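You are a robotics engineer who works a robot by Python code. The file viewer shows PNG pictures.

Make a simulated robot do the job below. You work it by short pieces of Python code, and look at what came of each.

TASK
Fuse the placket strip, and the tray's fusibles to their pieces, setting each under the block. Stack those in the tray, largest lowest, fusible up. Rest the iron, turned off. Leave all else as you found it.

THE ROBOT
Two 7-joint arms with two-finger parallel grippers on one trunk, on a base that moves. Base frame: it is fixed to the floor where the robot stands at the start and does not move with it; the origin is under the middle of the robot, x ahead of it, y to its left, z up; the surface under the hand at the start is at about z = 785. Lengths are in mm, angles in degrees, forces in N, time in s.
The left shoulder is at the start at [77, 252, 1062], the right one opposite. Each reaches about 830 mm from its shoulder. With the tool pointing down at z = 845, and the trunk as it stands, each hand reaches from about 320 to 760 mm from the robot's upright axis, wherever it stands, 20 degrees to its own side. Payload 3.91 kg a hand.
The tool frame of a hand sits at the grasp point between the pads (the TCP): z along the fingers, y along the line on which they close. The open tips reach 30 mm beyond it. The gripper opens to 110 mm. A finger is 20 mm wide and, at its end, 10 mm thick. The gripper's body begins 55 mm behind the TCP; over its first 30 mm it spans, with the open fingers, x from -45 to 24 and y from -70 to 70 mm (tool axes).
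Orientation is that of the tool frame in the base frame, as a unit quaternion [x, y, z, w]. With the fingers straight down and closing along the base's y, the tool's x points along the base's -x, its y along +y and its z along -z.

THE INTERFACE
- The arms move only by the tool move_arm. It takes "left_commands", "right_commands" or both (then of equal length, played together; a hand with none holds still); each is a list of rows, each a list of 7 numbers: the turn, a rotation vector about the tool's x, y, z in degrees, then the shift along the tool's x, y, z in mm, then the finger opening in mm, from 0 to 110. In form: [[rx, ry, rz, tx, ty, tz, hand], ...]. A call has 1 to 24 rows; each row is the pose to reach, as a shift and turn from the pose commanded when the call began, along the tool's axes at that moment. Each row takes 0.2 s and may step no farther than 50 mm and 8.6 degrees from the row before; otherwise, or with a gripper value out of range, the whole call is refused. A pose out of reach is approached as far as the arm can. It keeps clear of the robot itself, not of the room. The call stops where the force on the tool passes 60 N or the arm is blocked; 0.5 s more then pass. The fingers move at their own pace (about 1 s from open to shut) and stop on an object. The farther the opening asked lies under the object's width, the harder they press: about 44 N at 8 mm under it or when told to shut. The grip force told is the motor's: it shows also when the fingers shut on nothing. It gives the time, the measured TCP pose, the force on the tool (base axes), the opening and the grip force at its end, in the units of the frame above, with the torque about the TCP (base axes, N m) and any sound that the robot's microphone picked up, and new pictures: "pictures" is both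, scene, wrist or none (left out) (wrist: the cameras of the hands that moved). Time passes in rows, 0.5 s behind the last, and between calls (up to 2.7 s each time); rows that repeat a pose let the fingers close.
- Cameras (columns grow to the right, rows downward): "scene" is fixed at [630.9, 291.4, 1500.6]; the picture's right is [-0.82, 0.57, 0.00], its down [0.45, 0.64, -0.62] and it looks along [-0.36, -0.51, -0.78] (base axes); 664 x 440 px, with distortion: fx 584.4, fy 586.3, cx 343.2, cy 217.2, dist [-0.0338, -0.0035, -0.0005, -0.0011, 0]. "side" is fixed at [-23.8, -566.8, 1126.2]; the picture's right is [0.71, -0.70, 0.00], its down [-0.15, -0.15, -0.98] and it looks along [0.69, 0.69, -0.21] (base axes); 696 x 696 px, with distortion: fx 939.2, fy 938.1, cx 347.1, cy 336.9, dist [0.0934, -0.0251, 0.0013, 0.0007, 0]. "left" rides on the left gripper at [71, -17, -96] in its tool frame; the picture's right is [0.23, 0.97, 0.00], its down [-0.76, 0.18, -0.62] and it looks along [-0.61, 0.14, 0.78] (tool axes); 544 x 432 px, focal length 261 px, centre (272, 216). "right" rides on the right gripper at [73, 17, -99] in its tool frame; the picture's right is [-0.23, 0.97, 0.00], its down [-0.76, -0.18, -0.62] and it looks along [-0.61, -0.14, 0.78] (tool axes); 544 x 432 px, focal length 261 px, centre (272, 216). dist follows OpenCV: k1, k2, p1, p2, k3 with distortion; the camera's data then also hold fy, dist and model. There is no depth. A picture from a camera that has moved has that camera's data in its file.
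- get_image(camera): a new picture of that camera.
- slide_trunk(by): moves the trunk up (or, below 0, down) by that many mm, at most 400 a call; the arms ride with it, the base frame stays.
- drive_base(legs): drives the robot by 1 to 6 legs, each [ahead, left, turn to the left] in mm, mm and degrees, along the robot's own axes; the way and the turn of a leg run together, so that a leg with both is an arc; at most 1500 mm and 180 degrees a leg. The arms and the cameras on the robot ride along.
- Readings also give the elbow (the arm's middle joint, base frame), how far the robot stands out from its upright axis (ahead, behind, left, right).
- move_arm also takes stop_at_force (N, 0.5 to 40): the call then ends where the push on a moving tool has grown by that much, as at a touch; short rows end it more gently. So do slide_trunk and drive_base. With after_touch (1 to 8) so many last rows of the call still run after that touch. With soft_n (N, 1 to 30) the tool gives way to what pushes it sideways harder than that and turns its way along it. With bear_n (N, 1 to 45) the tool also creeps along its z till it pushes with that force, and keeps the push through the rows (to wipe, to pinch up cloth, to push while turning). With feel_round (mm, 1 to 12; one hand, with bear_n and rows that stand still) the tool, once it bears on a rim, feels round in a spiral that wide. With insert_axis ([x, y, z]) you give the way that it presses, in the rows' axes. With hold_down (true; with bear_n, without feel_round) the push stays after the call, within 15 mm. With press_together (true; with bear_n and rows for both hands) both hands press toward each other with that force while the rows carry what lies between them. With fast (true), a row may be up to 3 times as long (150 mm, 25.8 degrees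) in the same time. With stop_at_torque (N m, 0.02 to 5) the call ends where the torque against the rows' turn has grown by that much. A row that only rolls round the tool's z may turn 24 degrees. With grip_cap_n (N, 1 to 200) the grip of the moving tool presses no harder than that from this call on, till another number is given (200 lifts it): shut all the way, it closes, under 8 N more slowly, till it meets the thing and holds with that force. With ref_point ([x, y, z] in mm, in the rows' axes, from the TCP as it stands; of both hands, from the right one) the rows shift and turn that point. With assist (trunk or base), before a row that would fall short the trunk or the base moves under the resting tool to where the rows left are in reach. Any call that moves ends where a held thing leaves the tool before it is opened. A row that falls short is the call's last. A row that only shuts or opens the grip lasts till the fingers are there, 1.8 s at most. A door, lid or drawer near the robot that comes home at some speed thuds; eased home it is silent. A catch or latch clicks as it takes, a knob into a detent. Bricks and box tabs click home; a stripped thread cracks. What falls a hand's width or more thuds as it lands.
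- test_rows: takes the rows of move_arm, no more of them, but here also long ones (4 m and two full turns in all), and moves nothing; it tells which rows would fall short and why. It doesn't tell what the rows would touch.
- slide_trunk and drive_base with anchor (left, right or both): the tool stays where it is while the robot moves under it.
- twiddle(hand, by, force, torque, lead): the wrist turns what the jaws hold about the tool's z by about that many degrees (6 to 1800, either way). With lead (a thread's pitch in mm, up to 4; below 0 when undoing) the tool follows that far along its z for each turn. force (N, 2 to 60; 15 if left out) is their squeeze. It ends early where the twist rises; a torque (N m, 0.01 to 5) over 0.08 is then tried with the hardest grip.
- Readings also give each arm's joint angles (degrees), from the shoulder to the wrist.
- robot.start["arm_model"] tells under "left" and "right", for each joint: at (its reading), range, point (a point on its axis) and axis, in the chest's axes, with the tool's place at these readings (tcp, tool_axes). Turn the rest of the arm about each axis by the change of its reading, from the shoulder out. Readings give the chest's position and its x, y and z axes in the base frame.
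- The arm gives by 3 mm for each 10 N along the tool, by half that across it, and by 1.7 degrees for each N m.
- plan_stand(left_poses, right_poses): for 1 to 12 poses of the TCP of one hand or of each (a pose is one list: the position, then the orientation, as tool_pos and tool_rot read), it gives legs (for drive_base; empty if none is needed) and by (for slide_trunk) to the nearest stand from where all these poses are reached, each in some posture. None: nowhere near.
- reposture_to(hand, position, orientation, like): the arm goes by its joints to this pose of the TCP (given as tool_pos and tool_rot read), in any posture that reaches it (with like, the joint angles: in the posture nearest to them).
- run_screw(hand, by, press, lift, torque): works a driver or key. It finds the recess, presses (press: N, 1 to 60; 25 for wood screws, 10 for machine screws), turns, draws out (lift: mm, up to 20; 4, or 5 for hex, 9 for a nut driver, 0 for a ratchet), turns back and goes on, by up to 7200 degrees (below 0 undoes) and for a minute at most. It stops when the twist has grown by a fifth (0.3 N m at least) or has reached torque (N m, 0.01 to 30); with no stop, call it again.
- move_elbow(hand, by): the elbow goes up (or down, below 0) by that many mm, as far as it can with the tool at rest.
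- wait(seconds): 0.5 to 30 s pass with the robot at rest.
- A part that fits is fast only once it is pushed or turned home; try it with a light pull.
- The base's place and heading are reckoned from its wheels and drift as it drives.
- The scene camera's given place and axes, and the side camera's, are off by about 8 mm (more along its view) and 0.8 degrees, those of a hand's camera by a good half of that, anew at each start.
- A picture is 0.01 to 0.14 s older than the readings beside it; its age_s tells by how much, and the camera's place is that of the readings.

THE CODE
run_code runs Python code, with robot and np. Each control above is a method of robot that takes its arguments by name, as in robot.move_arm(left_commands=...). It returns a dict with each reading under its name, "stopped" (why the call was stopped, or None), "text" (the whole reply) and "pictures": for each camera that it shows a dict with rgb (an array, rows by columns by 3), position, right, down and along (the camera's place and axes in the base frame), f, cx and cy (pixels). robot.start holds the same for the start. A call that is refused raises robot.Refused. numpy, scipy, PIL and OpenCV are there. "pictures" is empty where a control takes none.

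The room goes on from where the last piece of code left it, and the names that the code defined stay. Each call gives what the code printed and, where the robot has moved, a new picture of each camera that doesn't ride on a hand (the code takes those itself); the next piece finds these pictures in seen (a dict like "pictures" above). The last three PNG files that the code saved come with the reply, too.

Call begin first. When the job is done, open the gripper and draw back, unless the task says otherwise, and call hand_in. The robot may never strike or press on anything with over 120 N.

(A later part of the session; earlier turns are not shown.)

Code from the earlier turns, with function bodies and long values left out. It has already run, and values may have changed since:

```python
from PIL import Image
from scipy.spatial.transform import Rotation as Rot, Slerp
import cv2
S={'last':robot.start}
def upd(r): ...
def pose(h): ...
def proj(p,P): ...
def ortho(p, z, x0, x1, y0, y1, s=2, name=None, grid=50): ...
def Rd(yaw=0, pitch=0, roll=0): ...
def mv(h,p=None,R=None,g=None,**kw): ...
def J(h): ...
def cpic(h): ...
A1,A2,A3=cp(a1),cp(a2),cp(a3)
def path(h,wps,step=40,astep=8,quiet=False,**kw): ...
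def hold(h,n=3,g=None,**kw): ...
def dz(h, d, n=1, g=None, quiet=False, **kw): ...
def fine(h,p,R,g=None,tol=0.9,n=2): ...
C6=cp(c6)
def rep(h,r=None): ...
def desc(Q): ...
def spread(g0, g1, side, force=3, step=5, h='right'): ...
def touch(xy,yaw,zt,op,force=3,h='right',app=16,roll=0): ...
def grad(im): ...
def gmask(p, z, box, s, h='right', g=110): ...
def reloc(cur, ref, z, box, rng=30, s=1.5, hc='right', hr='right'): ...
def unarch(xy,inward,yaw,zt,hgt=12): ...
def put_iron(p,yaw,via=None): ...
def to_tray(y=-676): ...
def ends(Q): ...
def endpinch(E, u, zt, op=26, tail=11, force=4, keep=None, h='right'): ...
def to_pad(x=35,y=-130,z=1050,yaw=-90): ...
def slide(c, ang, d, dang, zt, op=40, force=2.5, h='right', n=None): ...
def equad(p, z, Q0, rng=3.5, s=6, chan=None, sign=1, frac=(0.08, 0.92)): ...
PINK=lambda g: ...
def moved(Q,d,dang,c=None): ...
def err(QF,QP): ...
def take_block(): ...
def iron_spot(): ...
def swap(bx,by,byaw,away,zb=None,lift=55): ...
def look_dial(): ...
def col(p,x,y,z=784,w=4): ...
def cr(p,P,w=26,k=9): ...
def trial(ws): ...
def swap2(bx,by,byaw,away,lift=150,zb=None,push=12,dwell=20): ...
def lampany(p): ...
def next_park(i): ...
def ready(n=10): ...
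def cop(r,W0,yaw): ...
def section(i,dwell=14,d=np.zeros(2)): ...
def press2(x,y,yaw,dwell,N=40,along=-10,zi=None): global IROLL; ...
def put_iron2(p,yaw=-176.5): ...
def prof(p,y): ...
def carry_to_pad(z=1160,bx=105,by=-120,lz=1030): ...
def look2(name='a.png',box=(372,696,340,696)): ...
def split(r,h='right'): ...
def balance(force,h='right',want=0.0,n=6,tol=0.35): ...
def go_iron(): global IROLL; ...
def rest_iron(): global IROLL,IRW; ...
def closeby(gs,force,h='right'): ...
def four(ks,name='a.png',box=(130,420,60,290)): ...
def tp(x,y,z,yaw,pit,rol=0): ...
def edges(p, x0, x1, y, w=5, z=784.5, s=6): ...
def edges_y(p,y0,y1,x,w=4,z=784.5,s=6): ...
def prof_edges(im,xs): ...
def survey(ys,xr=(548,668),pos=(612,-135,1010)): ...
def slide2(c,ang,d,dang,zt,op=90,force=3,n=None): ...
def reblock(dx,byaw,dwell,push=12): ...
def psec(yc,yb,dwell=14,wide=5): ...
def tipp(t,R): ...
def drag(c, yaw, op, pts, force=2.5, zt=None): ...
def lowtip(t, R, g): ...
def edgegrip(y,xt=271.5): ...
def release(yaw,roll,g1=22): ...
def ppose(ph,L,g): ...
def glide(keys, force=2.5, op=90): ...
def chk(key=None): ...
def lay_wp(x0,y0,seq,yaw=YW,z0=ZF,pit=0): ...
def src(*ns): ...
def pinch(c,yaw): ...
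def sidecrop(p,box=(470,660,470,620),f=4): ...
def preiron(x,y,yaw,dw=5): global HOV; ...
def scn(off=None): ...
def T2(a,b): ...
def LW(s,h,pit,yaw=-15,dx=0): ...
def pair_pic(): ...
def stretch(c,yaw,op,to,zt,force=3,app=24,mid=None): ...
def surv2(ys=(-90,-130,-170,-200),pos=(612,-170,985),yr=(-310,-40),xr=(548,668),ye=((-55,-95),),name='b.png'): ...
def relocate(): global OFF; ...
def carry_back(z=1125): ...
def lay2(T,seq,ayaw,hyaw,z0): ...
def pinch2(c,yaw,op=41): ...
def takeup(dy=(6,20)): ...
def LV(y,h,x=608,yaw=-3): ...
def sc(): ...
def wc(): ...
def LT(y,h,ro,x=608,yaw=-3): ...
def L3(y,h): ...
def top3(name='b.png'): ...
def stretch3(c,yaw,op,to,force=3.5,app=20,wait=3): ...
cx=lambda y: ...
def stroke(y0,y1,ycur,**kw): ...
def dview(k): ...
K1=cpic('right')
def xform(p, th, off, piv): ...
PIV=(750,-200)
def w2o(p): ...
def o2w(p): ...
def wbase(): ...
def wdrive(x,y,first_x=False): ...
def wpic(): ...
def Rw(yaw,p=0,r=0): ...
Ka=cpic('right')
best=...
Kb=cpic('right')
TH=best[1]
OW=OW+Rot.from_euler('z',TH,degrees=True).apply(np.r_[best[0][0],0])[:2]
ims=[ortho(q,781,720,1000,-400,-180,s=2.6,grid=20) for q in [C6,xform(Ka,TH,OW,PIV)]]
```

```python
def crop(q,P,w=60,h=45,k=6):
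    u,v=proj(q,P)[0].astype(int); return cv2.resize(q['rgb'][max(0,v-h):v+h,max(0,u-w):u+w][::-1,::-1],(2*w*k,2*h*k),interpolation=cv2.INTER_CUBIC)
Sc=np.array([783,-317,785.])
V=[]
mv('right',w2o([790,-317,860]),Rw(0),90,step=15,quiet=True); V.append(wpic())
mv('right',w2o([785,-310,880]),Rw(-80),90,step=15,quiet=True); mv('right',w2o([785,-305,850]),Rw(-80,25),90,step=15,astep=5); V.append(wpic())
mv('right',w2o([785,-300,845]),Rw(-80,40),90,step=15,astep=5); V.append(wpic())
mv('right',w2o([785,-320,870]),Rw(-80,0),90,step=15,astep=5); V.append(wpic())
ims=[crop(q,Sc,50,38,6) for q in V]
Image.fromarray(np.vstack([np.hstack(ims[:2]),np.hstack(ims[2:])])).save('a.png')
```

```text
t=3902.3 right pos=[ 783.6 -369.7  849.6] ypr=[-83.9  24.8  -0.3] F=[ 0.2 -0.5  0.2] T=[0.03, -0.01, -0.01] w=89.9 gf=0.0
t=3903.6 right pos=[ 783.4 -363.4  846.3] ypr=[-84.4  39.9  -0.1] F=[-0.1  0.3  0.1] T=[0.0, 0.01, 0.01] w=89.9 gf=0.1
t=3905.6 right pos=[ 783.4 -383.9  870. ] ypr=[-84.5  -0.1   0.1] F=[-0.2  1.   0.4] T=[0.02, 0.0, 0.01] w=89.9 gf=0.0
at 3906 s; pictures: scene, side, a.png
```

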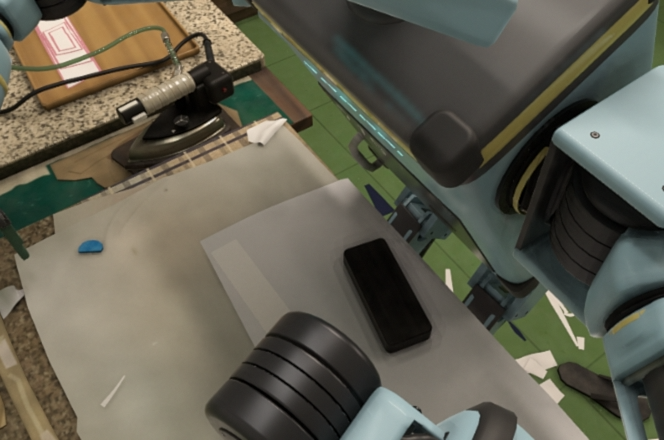

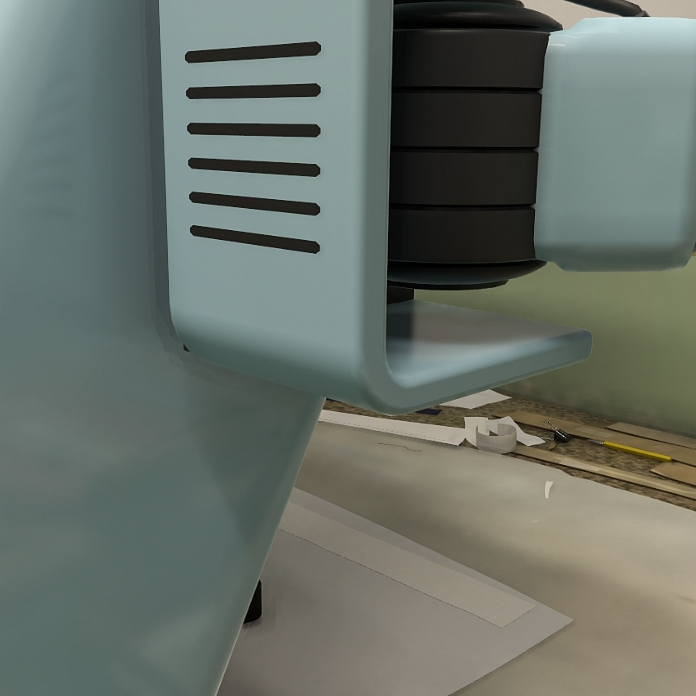

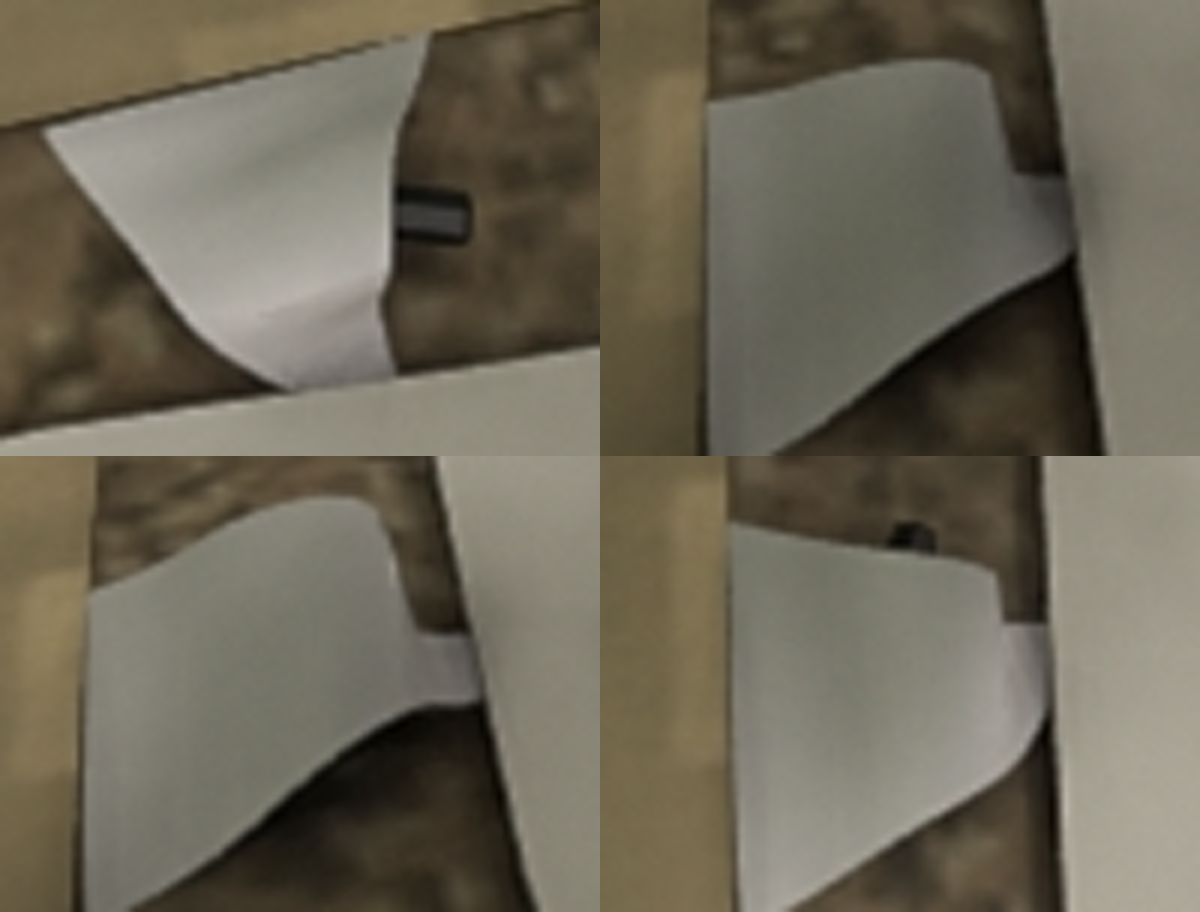

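```python
gp=np.array([783,-317.0])
r=path('right',[(w2o([*gp,870]),Rw(-40),62),(w2o([*gp,860]),Rw(0),62),(w2o([*gp,835]),Rw(0),62)],step=15,astep=7)
fine('right',w2o([*gp,835]),Rw(0)); k1=wpic()
r=mv('right',w2o([*gp,818]),Rw(0),62,step=4,stop_at_force=3); fine('right',w2o([*gp,818]),Rw(0),tol=0.6)
r=dz('right',-(pose('right')[0][2]-811.8),4,stop_at_force=2.5); k2=wpic()
four([k1,k2],box=(170,400,110,300)); print(o2w(pose('right')[0]))
```

```text
t=3908.9 right pos=[ 779.  -382.8  835.1] ypr=[-3.9  0.2 -0.2] F=[-0.8 -0.1  0.4] T=[-0.02, -0.01, -0.04] w=61.9 gf=0.0
t=3910.9 right pos=[ 779.9 -379.9  819. ] ypr=[-4.4 -0.2 -0. ] F=[ 0.5  0.4 -0.4] T=[-0.02, -0.02, -0.02] w=61.9 gf=0.1
t=3913.2 right pos=[ 779.  -381.3  812.1] ypr=[-4.4 -0.2 -0.1] F=[-0.2 -0.1  0. ] T=[0.0, 0.04, 0.03] w=61.9 gf=0.0
[ 782.  -317.1  812.1]
at 3913 s; pictures: scene, side, a.png
```

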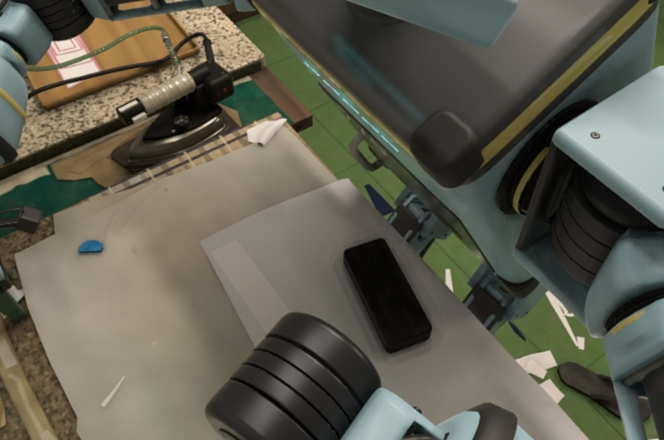

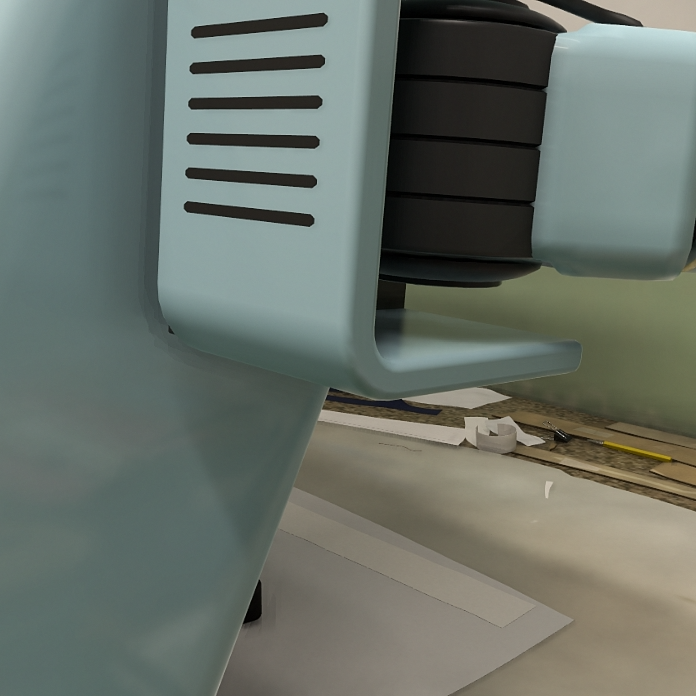

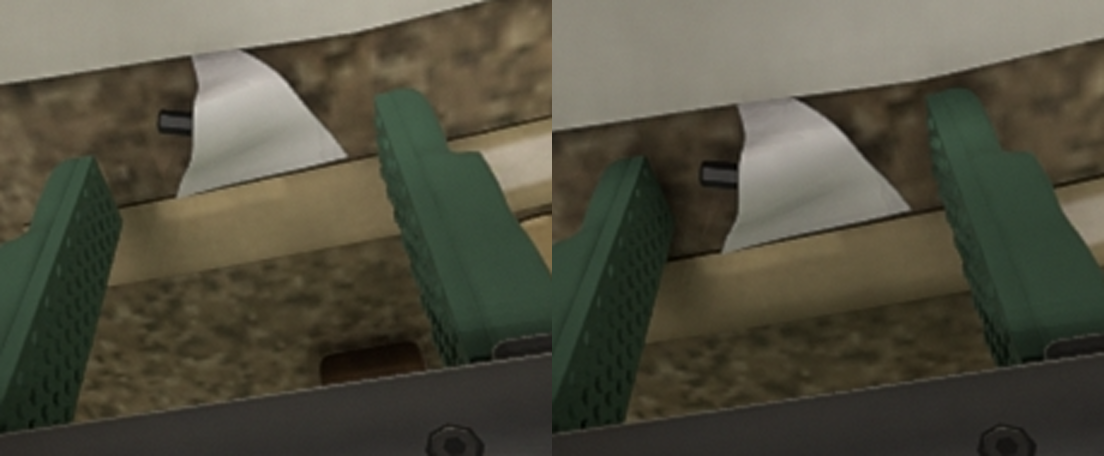

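```python
ks=[]
for g in [46,41,36,31]:
    r=hold('right',3,g,grip_cap_n=6); ks.append(wpic())
    if r['right_grip_force']>3: break
four(ks,box=(170,400,110,300))
```

```text
t=3914.8 right pos=[ 779.  -381.2  812.1] ypr=[-4.  -0.2 -0.1] F=[ 0.8  0.  -0.8] T=[0.0, 0.05, -0.02] w=46.1 gf=0.1
t=3916.4 right pos=[ 779.  -381.3  812.1] ypr=[-4.  -0.2 -0.1] F=[-0.1  0.   0.4] T=[-0.01, 0.02, 0.01] w=42.0 gf=0.0
t=3918.0 right pos=[ 779.  -381.2  812.1] ypr=[-4.  -0.2 -0.1] F=[ 0.4  0.5 -0.8] T=[-0.03, 0.01, 0.04] w=35.6 gf=0.1
t=3919.1 right pos=[ 779.  -381.2  812.1] ypr=[-4.  -0.2 -0.1] F=[-0.5 -0.6  0.6] T=[0.0, 0.03, 0.0] w=28.8 gf=0.2
at 3919 s; pictures: scene, side, a.png
```

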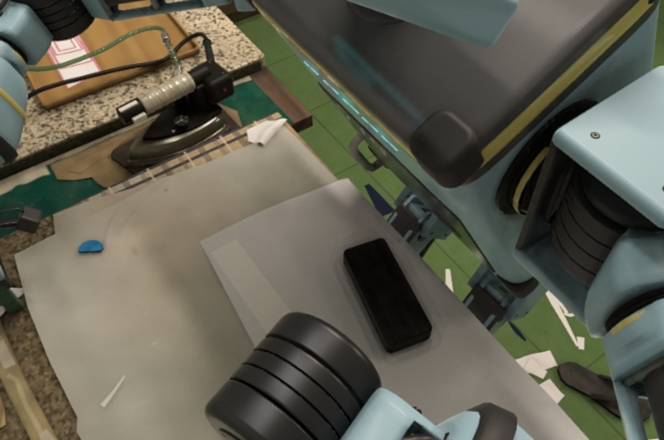

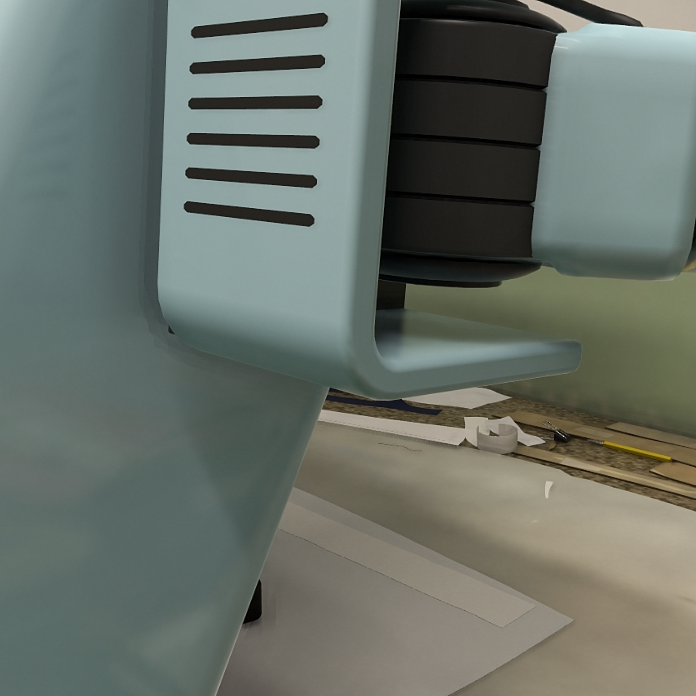

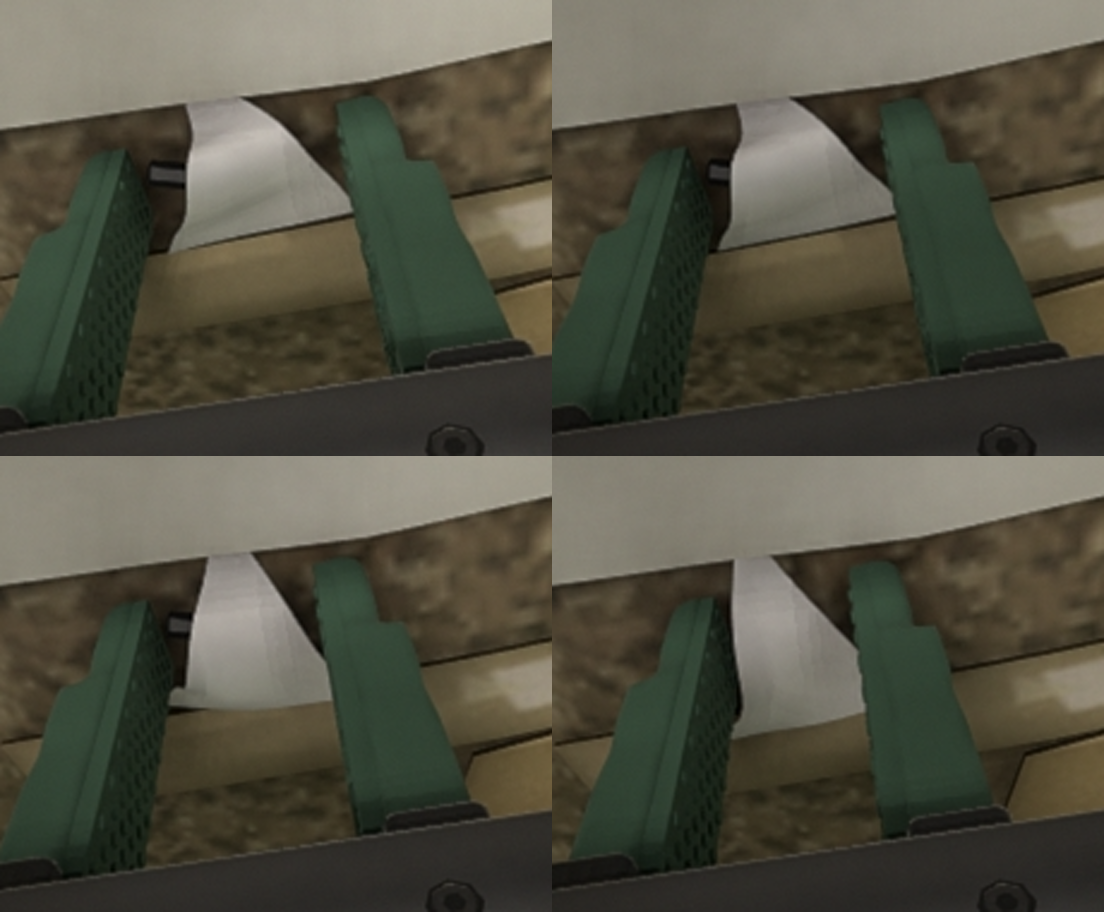

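```python
k=wpic()
Image.fromarray(np.vstack([cv2.resize(q['rgb'][40:300],None,fx=2,fy=2,interpolation=cv2.INTER_CUBIC) for q in [ks[0],k]])).save('a.png')
rep('right',upd(robot.wait(seconds=0.5)))
```

```text
t=3919.8 right pos=[ 779.  -381.3  812.1] ypr=[-4.  -0.2 -0.1] F=[-0.1  0.3 -0.1] T=[0.02, -0.01, 0.01] w=33.8 gf=0.0
at 3920 s; pictures: scene, side, a.png
```

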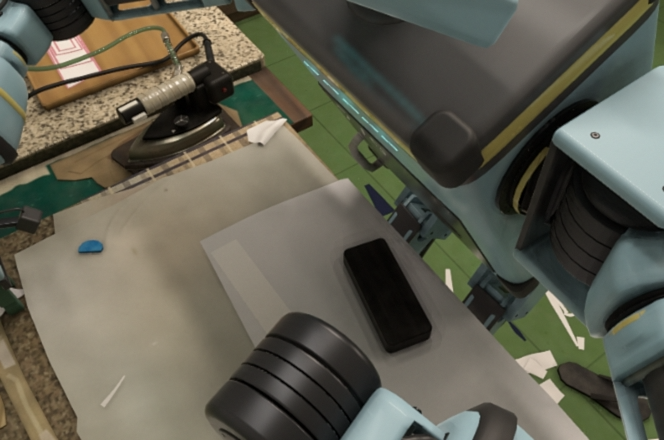

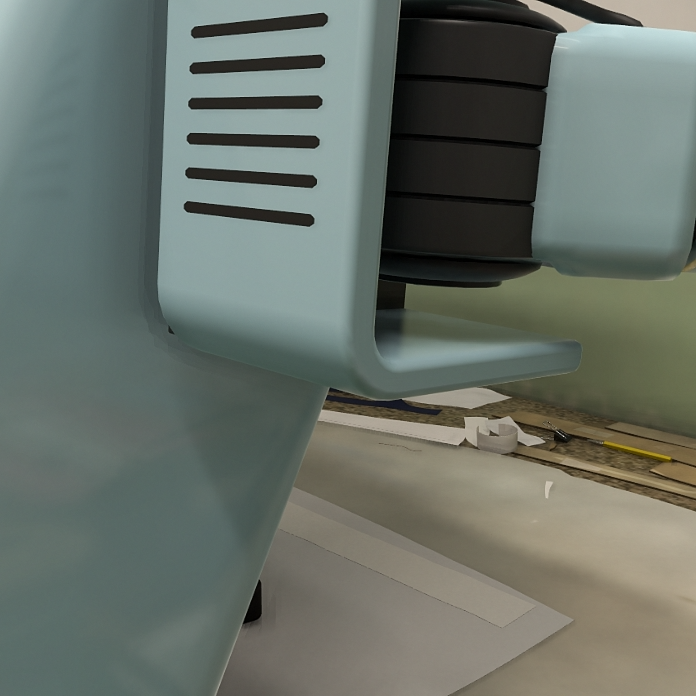

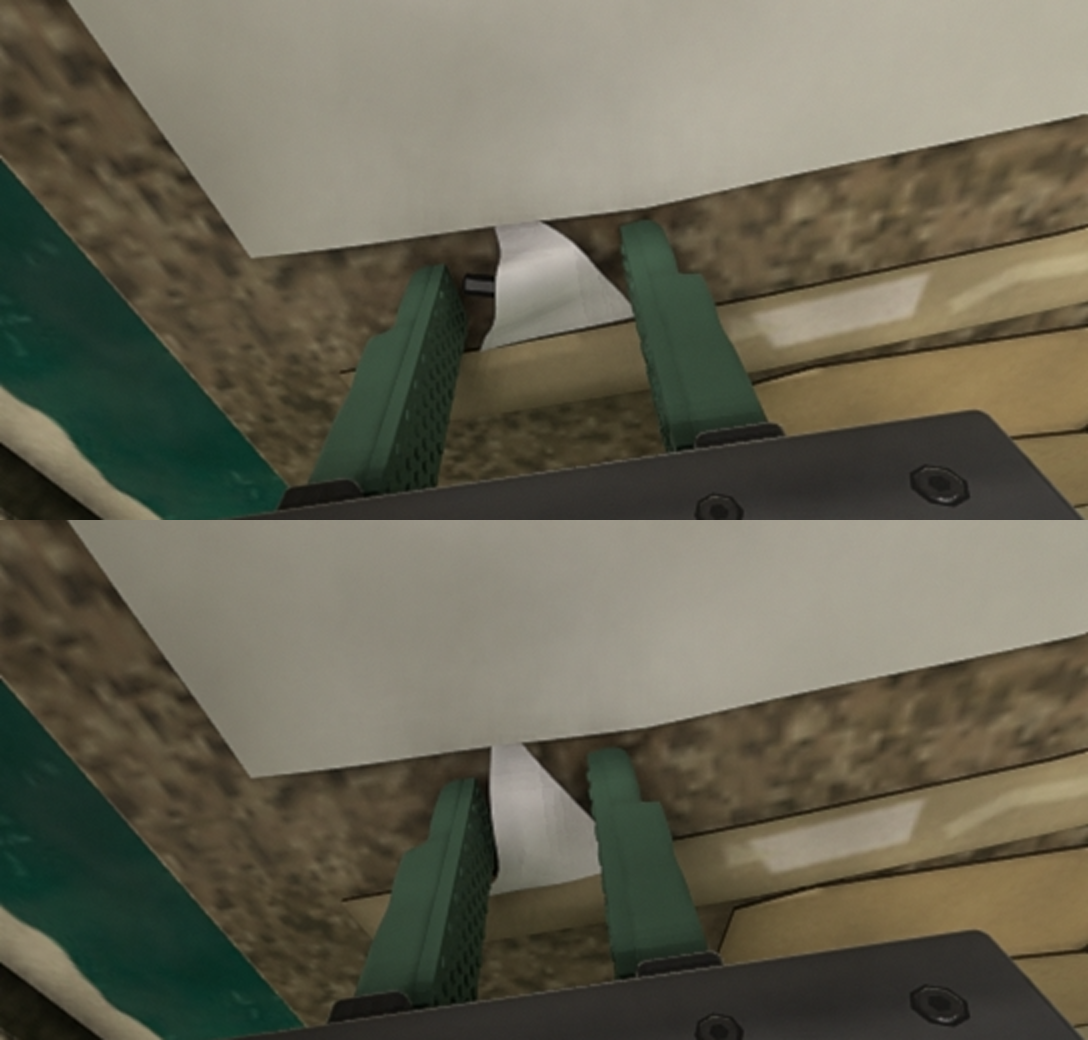

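```python
hold('right',4,50,grip_cap_n=200); k1=wpic()
dz('right',48,6,quiet=True); hold('right',2,90); V=[k1,wpic()]
mv('right',w2o([785,-310,880]),Rw(-80),90,step=15,quiet=True); mv('right',w2o([785,-305,850]),Rw(-80,25),90,step=15,astep=5,quiet=True)
mv('right',w2o([785,-300,845]),Rw(-80,40),90,step=15,astep=5,quiet=True); V.append(wpic())
mv('right',w2o([785,-350,880]),Rw(-80,0),90,step=15,astep=5); V.append(wpic())
ims=[crop(q,Sc+[5,0,0],66,50,5) for q in V]
Image.fromarray(np.vstack([np.hstack(ims[:2]),np.hstack(ims[2:])])).save('a.png')
ortho(V[3],782,730,870,-380,-240,s=6,grid=20,name='b.png');
```

```text
t=3921.0 right pos=[ 779.  -381.2  812.1] ypr=[-4.  -0.2 -0.1] F=[-0.9  0.2  0.6] T=[-0.01, 0.03, -0.03] w=49.7 gf=0.1
t=3923.6 right pos=[ 780.8 -381.8  859.8] ypr=[-4.  -0.2 -0.1] F=[-0.1 -0.6 -0.3] T=[0.04, 0.02, 0.03] w=89.6 gf=0.0
t=3931.3 right pos=[ 780.6 -414.5  880.4] ypr=[-84.    0.1  -0.2] F=[ 0.1 -0.1  0.7] T=[0.0, 0.0, -0.01] w=89.6 gf=0.1
at 3931 s; pictures: scene, side, a.png, b.png
```

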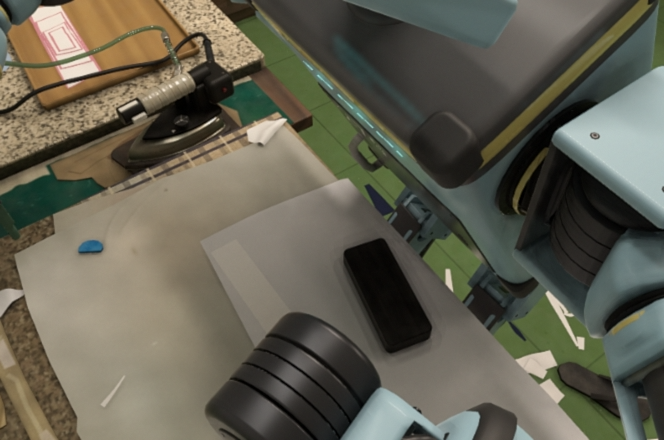

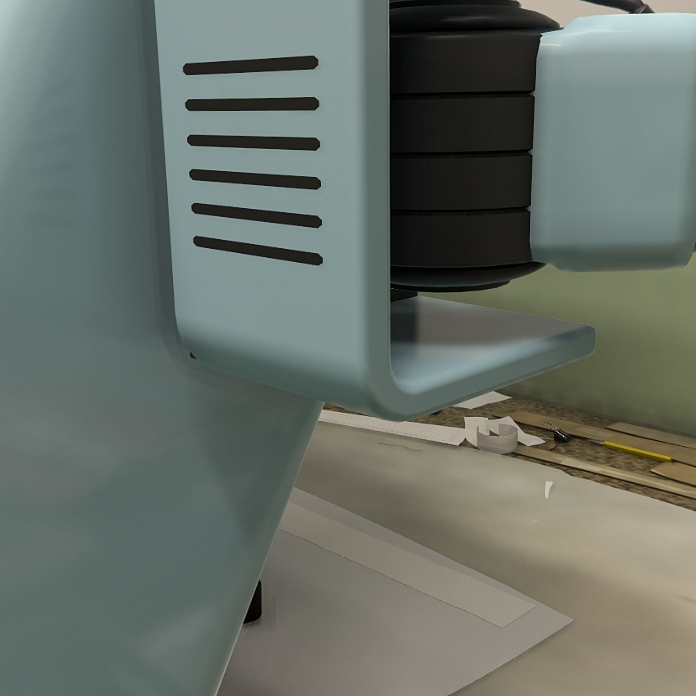

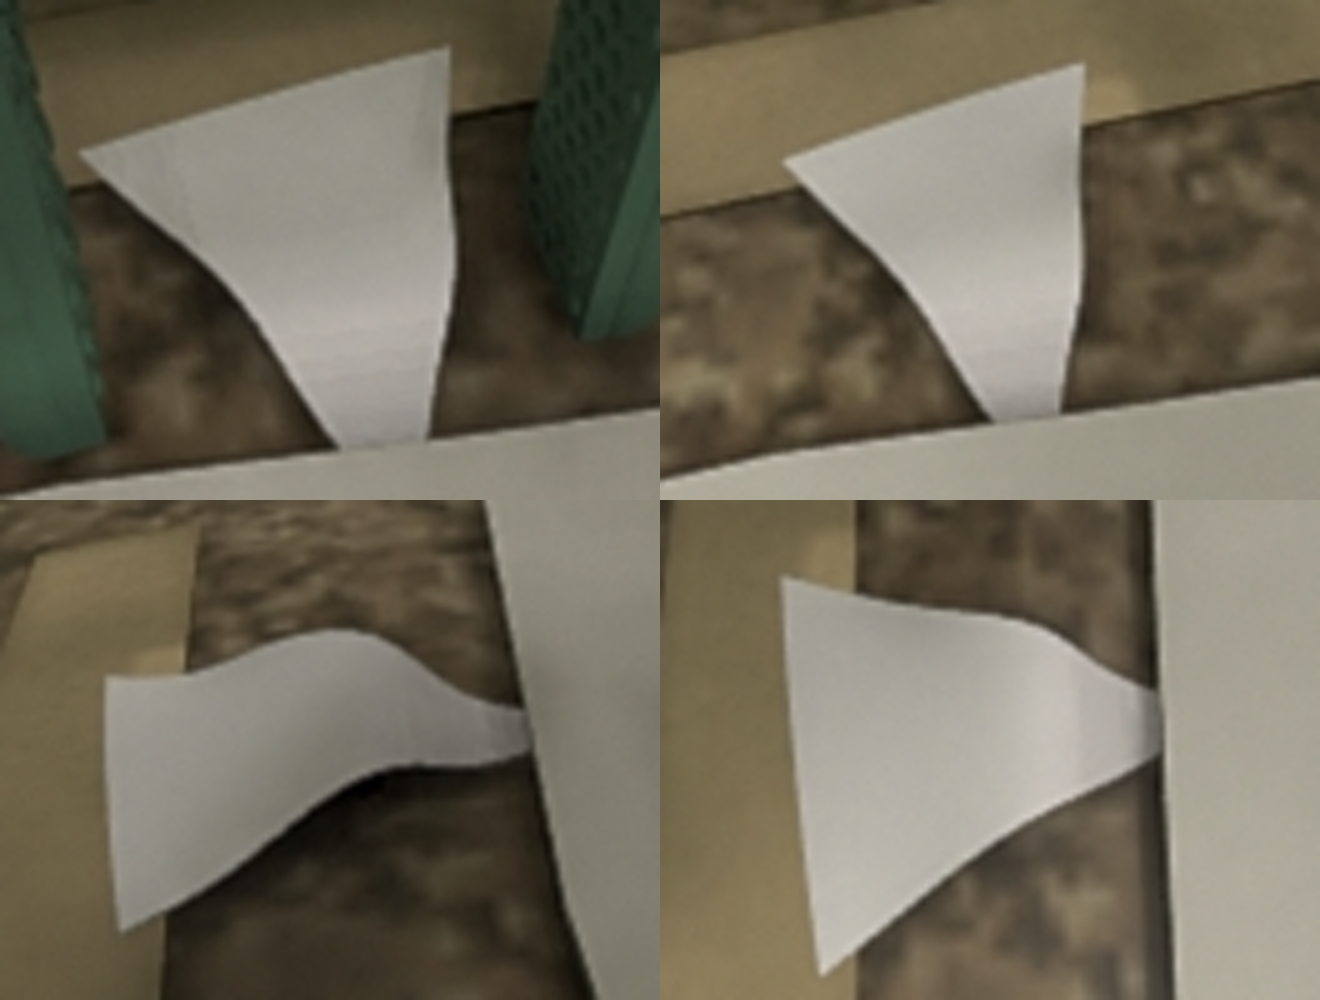

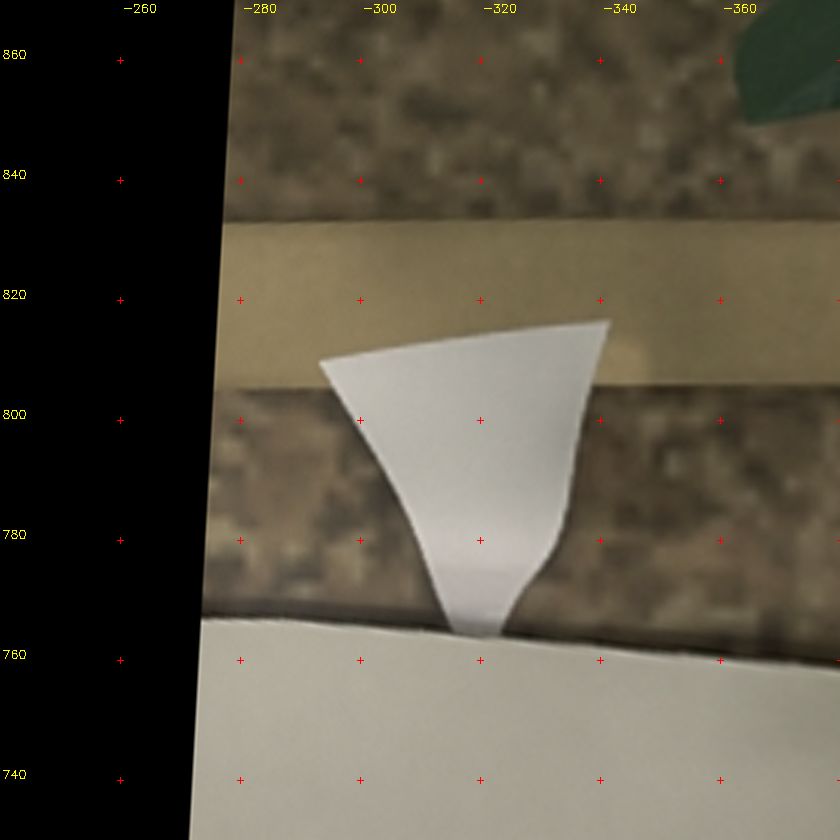

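```python
gp=np.array([798.5,-318.5])
r=path('right',[(w2o([*gp,875]),Rw(-40),56),(w2o([*gp,860]),Rw(0),56),(w2o([*gp,835]),Rw(0),56)],step=15,astep=7,quiet=True)
fine('right',w2o([*gp,835]),Rw(0))
r=mv('right',w2o([*gp,819]),Rw(0),56,step=4,stop_at_force=3,quiet=True); fine('right',w2o([*gp,819]),Rw(0),tol=0.6)
r=dz('right',-(pose('right')[0][2]-813.3),4,stop_at_force=2); ks=[wpic()]; print(o2w(pose('right')[0]))
for g in [30,16,0]:
    r=hold('right',5,g,grip_cap_n=10); ks.append(wpic())
four(ks,box=(170,400,110,300))
```

```text
t=3939.4 right pos=[ 794.7 -384.8  814.7] ypr=[-4.1  0.1  0. ] F=[ 0.1 -0.3 -0.1] T=[0.02, -0.03, 0.03] w=55.7 gf=0.1
[ 797.9 -319.4  814.7]
t=3942.4 right pos=[ 794.7 -384.8  814.6] ypr=[-4.6  0.1  0. ] F=[-0.5 -0.6  0.7] T=[0.01, 0.02, 0.01] w=29.5 gf=0.1
t=3944.6 right pos=[ 794.7 -384.8  814.6] ypr=[-4.6  0.1  0. ] F=[ 0.3 -0.2 -0.2] T=[0.0, 0.04, 0.03] w=15.8 gf=0.0
t=3946.6 right pos=[ 794.6 -384.6  815.1] ypr=[-4.6  0.1  0. ] F=[ 0.3 -0.5  1.5] T=[0.0, -0.02, -0.02] w=1.7 gf=9.5
at 3947 s; pictures: scene, side, a.png
```

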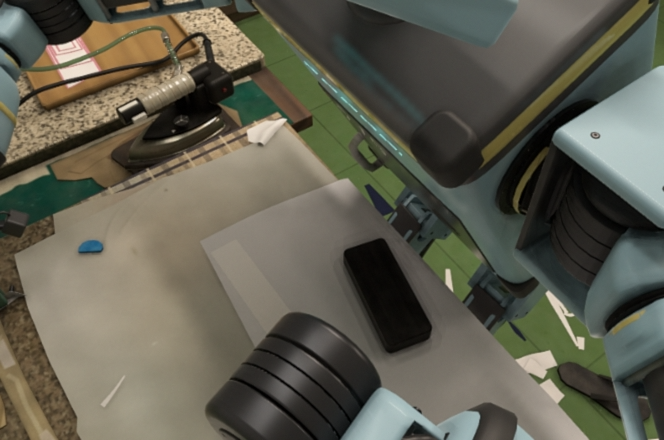

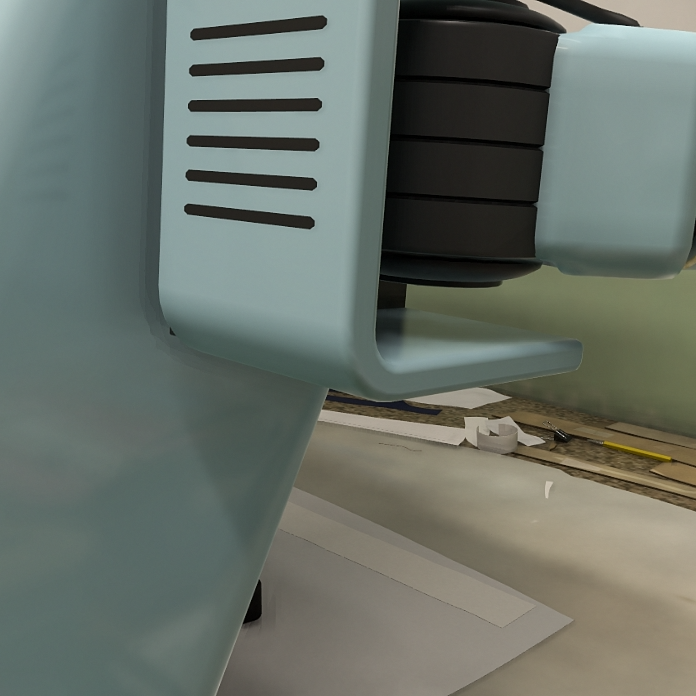

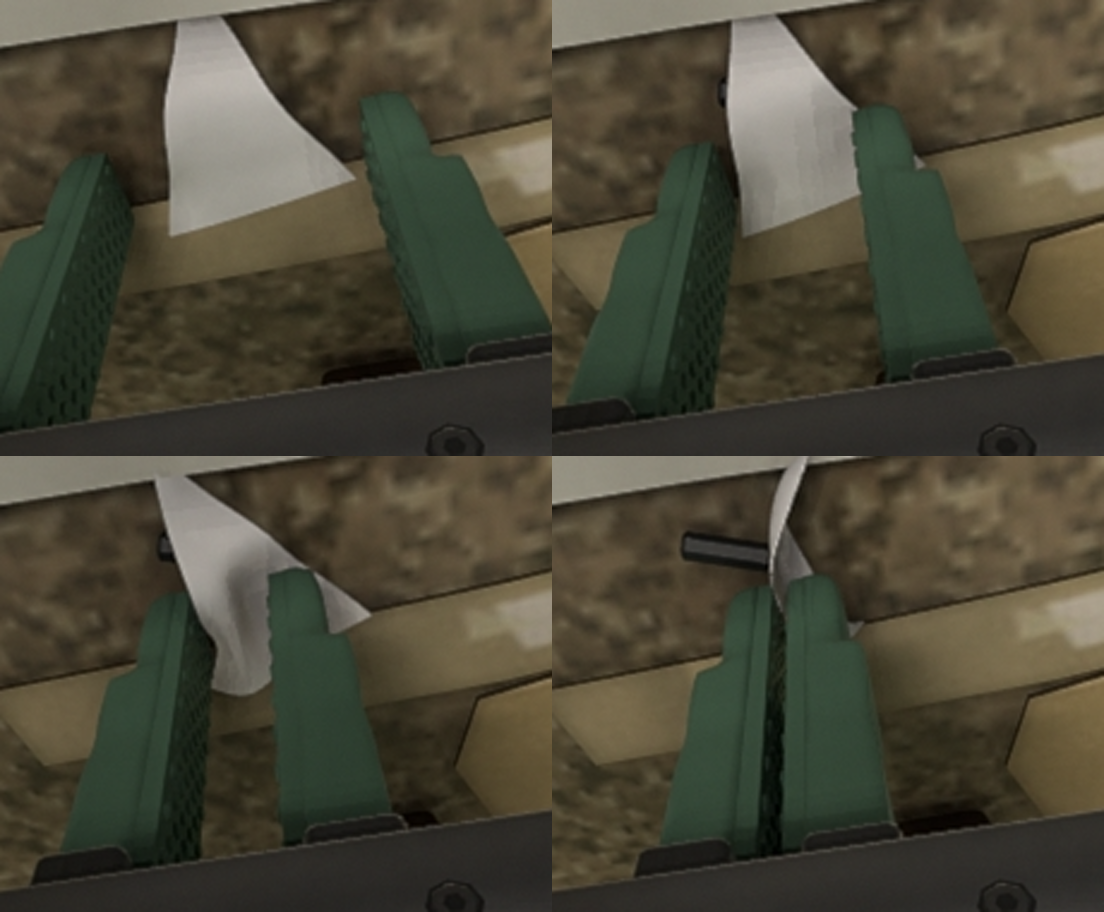

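```python
dz('right',15,5,quiet=True); ks=[wpic()]
dz('right',45,6,quiet=True); ks.append(wpic())
mv('right',w2o([790,-280,880]),Rw(0),0,step=10); ks.append(wpic())
four(ks,box=(150,400,90,290))
ortho(ks[2],784,740,860,-370,-250,s=7,grid=10,name='b.png');
```

```text
t=3950.9 right pos=[ 788.3 -343.4  880.9] ypr=[-4.1  0.1 -0.1] F=[-0.4  0.6 -0.9] T=[-0.02, 0.0, -0.02] w=1.7 gf=9.6
at 3951 s; pictures: scene, side, a.png, b.png
```

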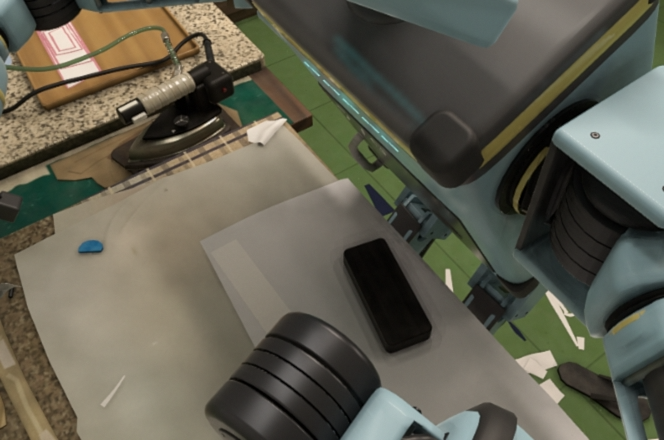

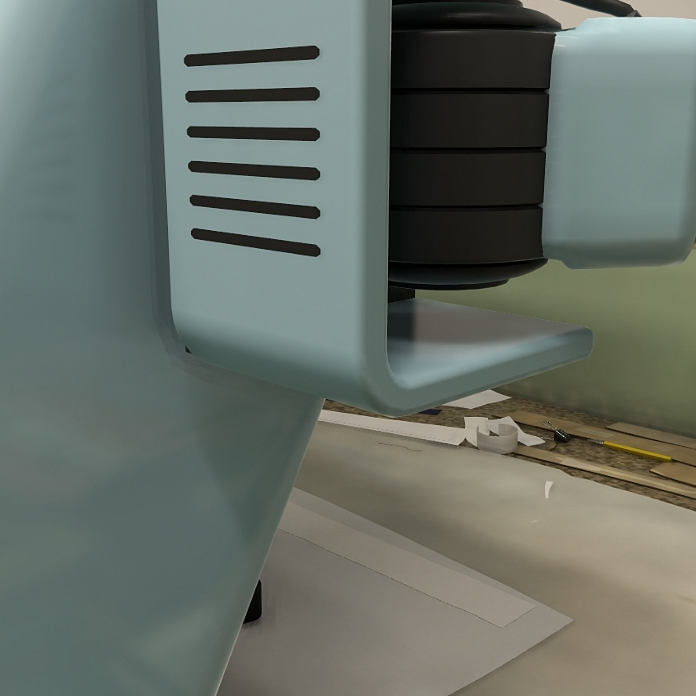

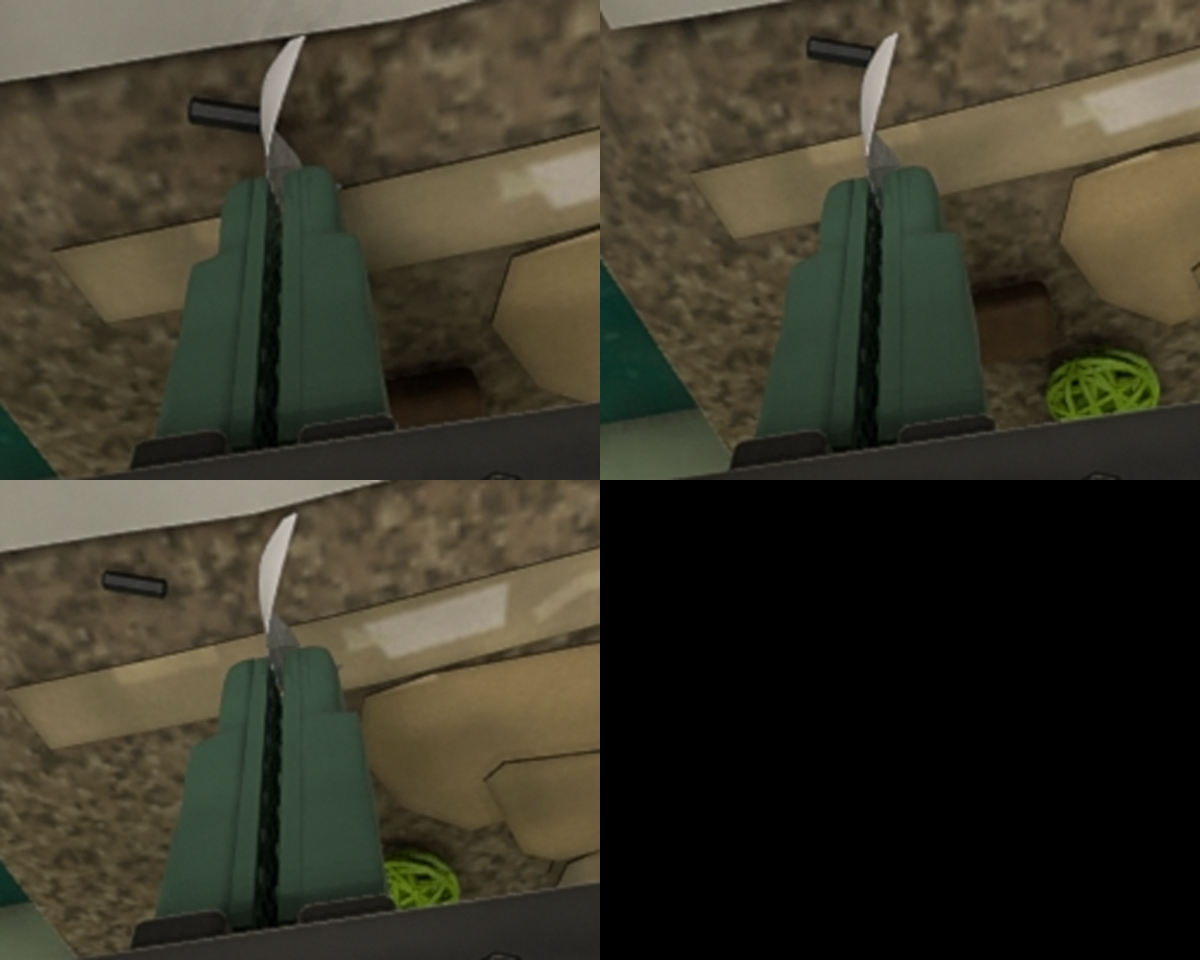

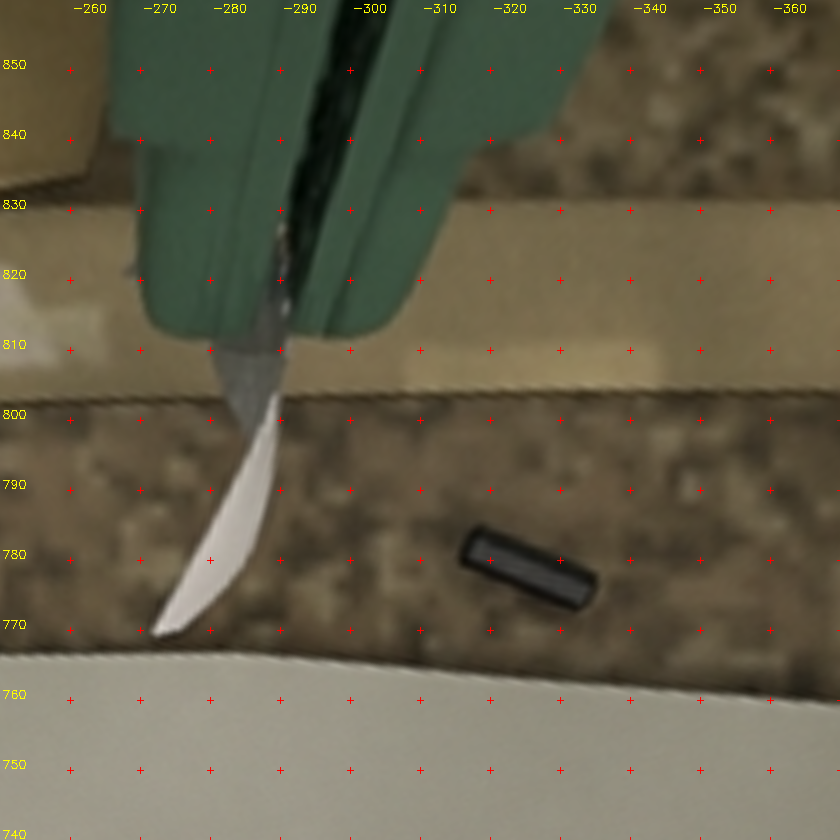

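```python
pk=np.array([715,-270.])
path('right',[(w2o([*pk,875]),Rw(0),0),(w2o([*pk,835]),Rw(0),0)],step=12,quiet=True)
fine('right',w2o([*pk,835]),Rw(0))
dz('right',-(pose('right')[0][2]-818.5),5,stop_at_force=2); ks=[wpic()]
for g in [14,30,56]:
    hold('right',3,g,grip_cap_n=200); ks.append(wpic())
dz('right',50,6,quiet=True); hold('right',2,90)
four(ks,box=(170,400,110,300))
k=wpic()
ims=[ortho(q,786,780,880,-310,-210,s=6,grid=10) for q in [C6,A1]]
Image.fromarray(np.hstack(ims)).save('b.png')
ortho(k,785,660,780,-330,-210,s=6,grid=10,name='c.png');
```

```text
t=3956.9 right pos=[ 717.3 -329.2  818.6] ypr=[-4.5 -0.   0.1] F=[ 0.3 -0.3  0.7] T=[0.01, 0.0, 0.04] w=1.7 gf=9.9
t=3957.8 right pos=[ 717.3 -329.1  818.6] ypr=[-4.5 -0.   0.1] F=[ 1.1  0.1 -0.5] T=[0.0, 0.0, -0.04] w=13.8 gf=0.0
t=3958.8 right pos=[ 717.3 -329.2  818.6] ypr=[-4.5 -0.   0.1] F=[-0.6  0.   0.1] T=[-0.01, 0.0, 0.0] w=29.8 gf=0.0
t=3959.8 right pos=[ 717.3 -329.2  818.6] ypr=[-4.5 -0.   0.1] F=[0.1 0.5 0.2] T=[-0.03, 0.04, -0.03] w=55.7 gf=0.1
t=3962.4 right pos=[ 716.4 -329.2  868.4] ypr=[-4.5 -0.   0.1] F=[ 0.3  0.4 -0.2] T=[-0.01, -0.03, -0.01] w=89.6 gf=0.1
at 3962 s; pictures: scene, side, a.png, b.png, c.png
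```

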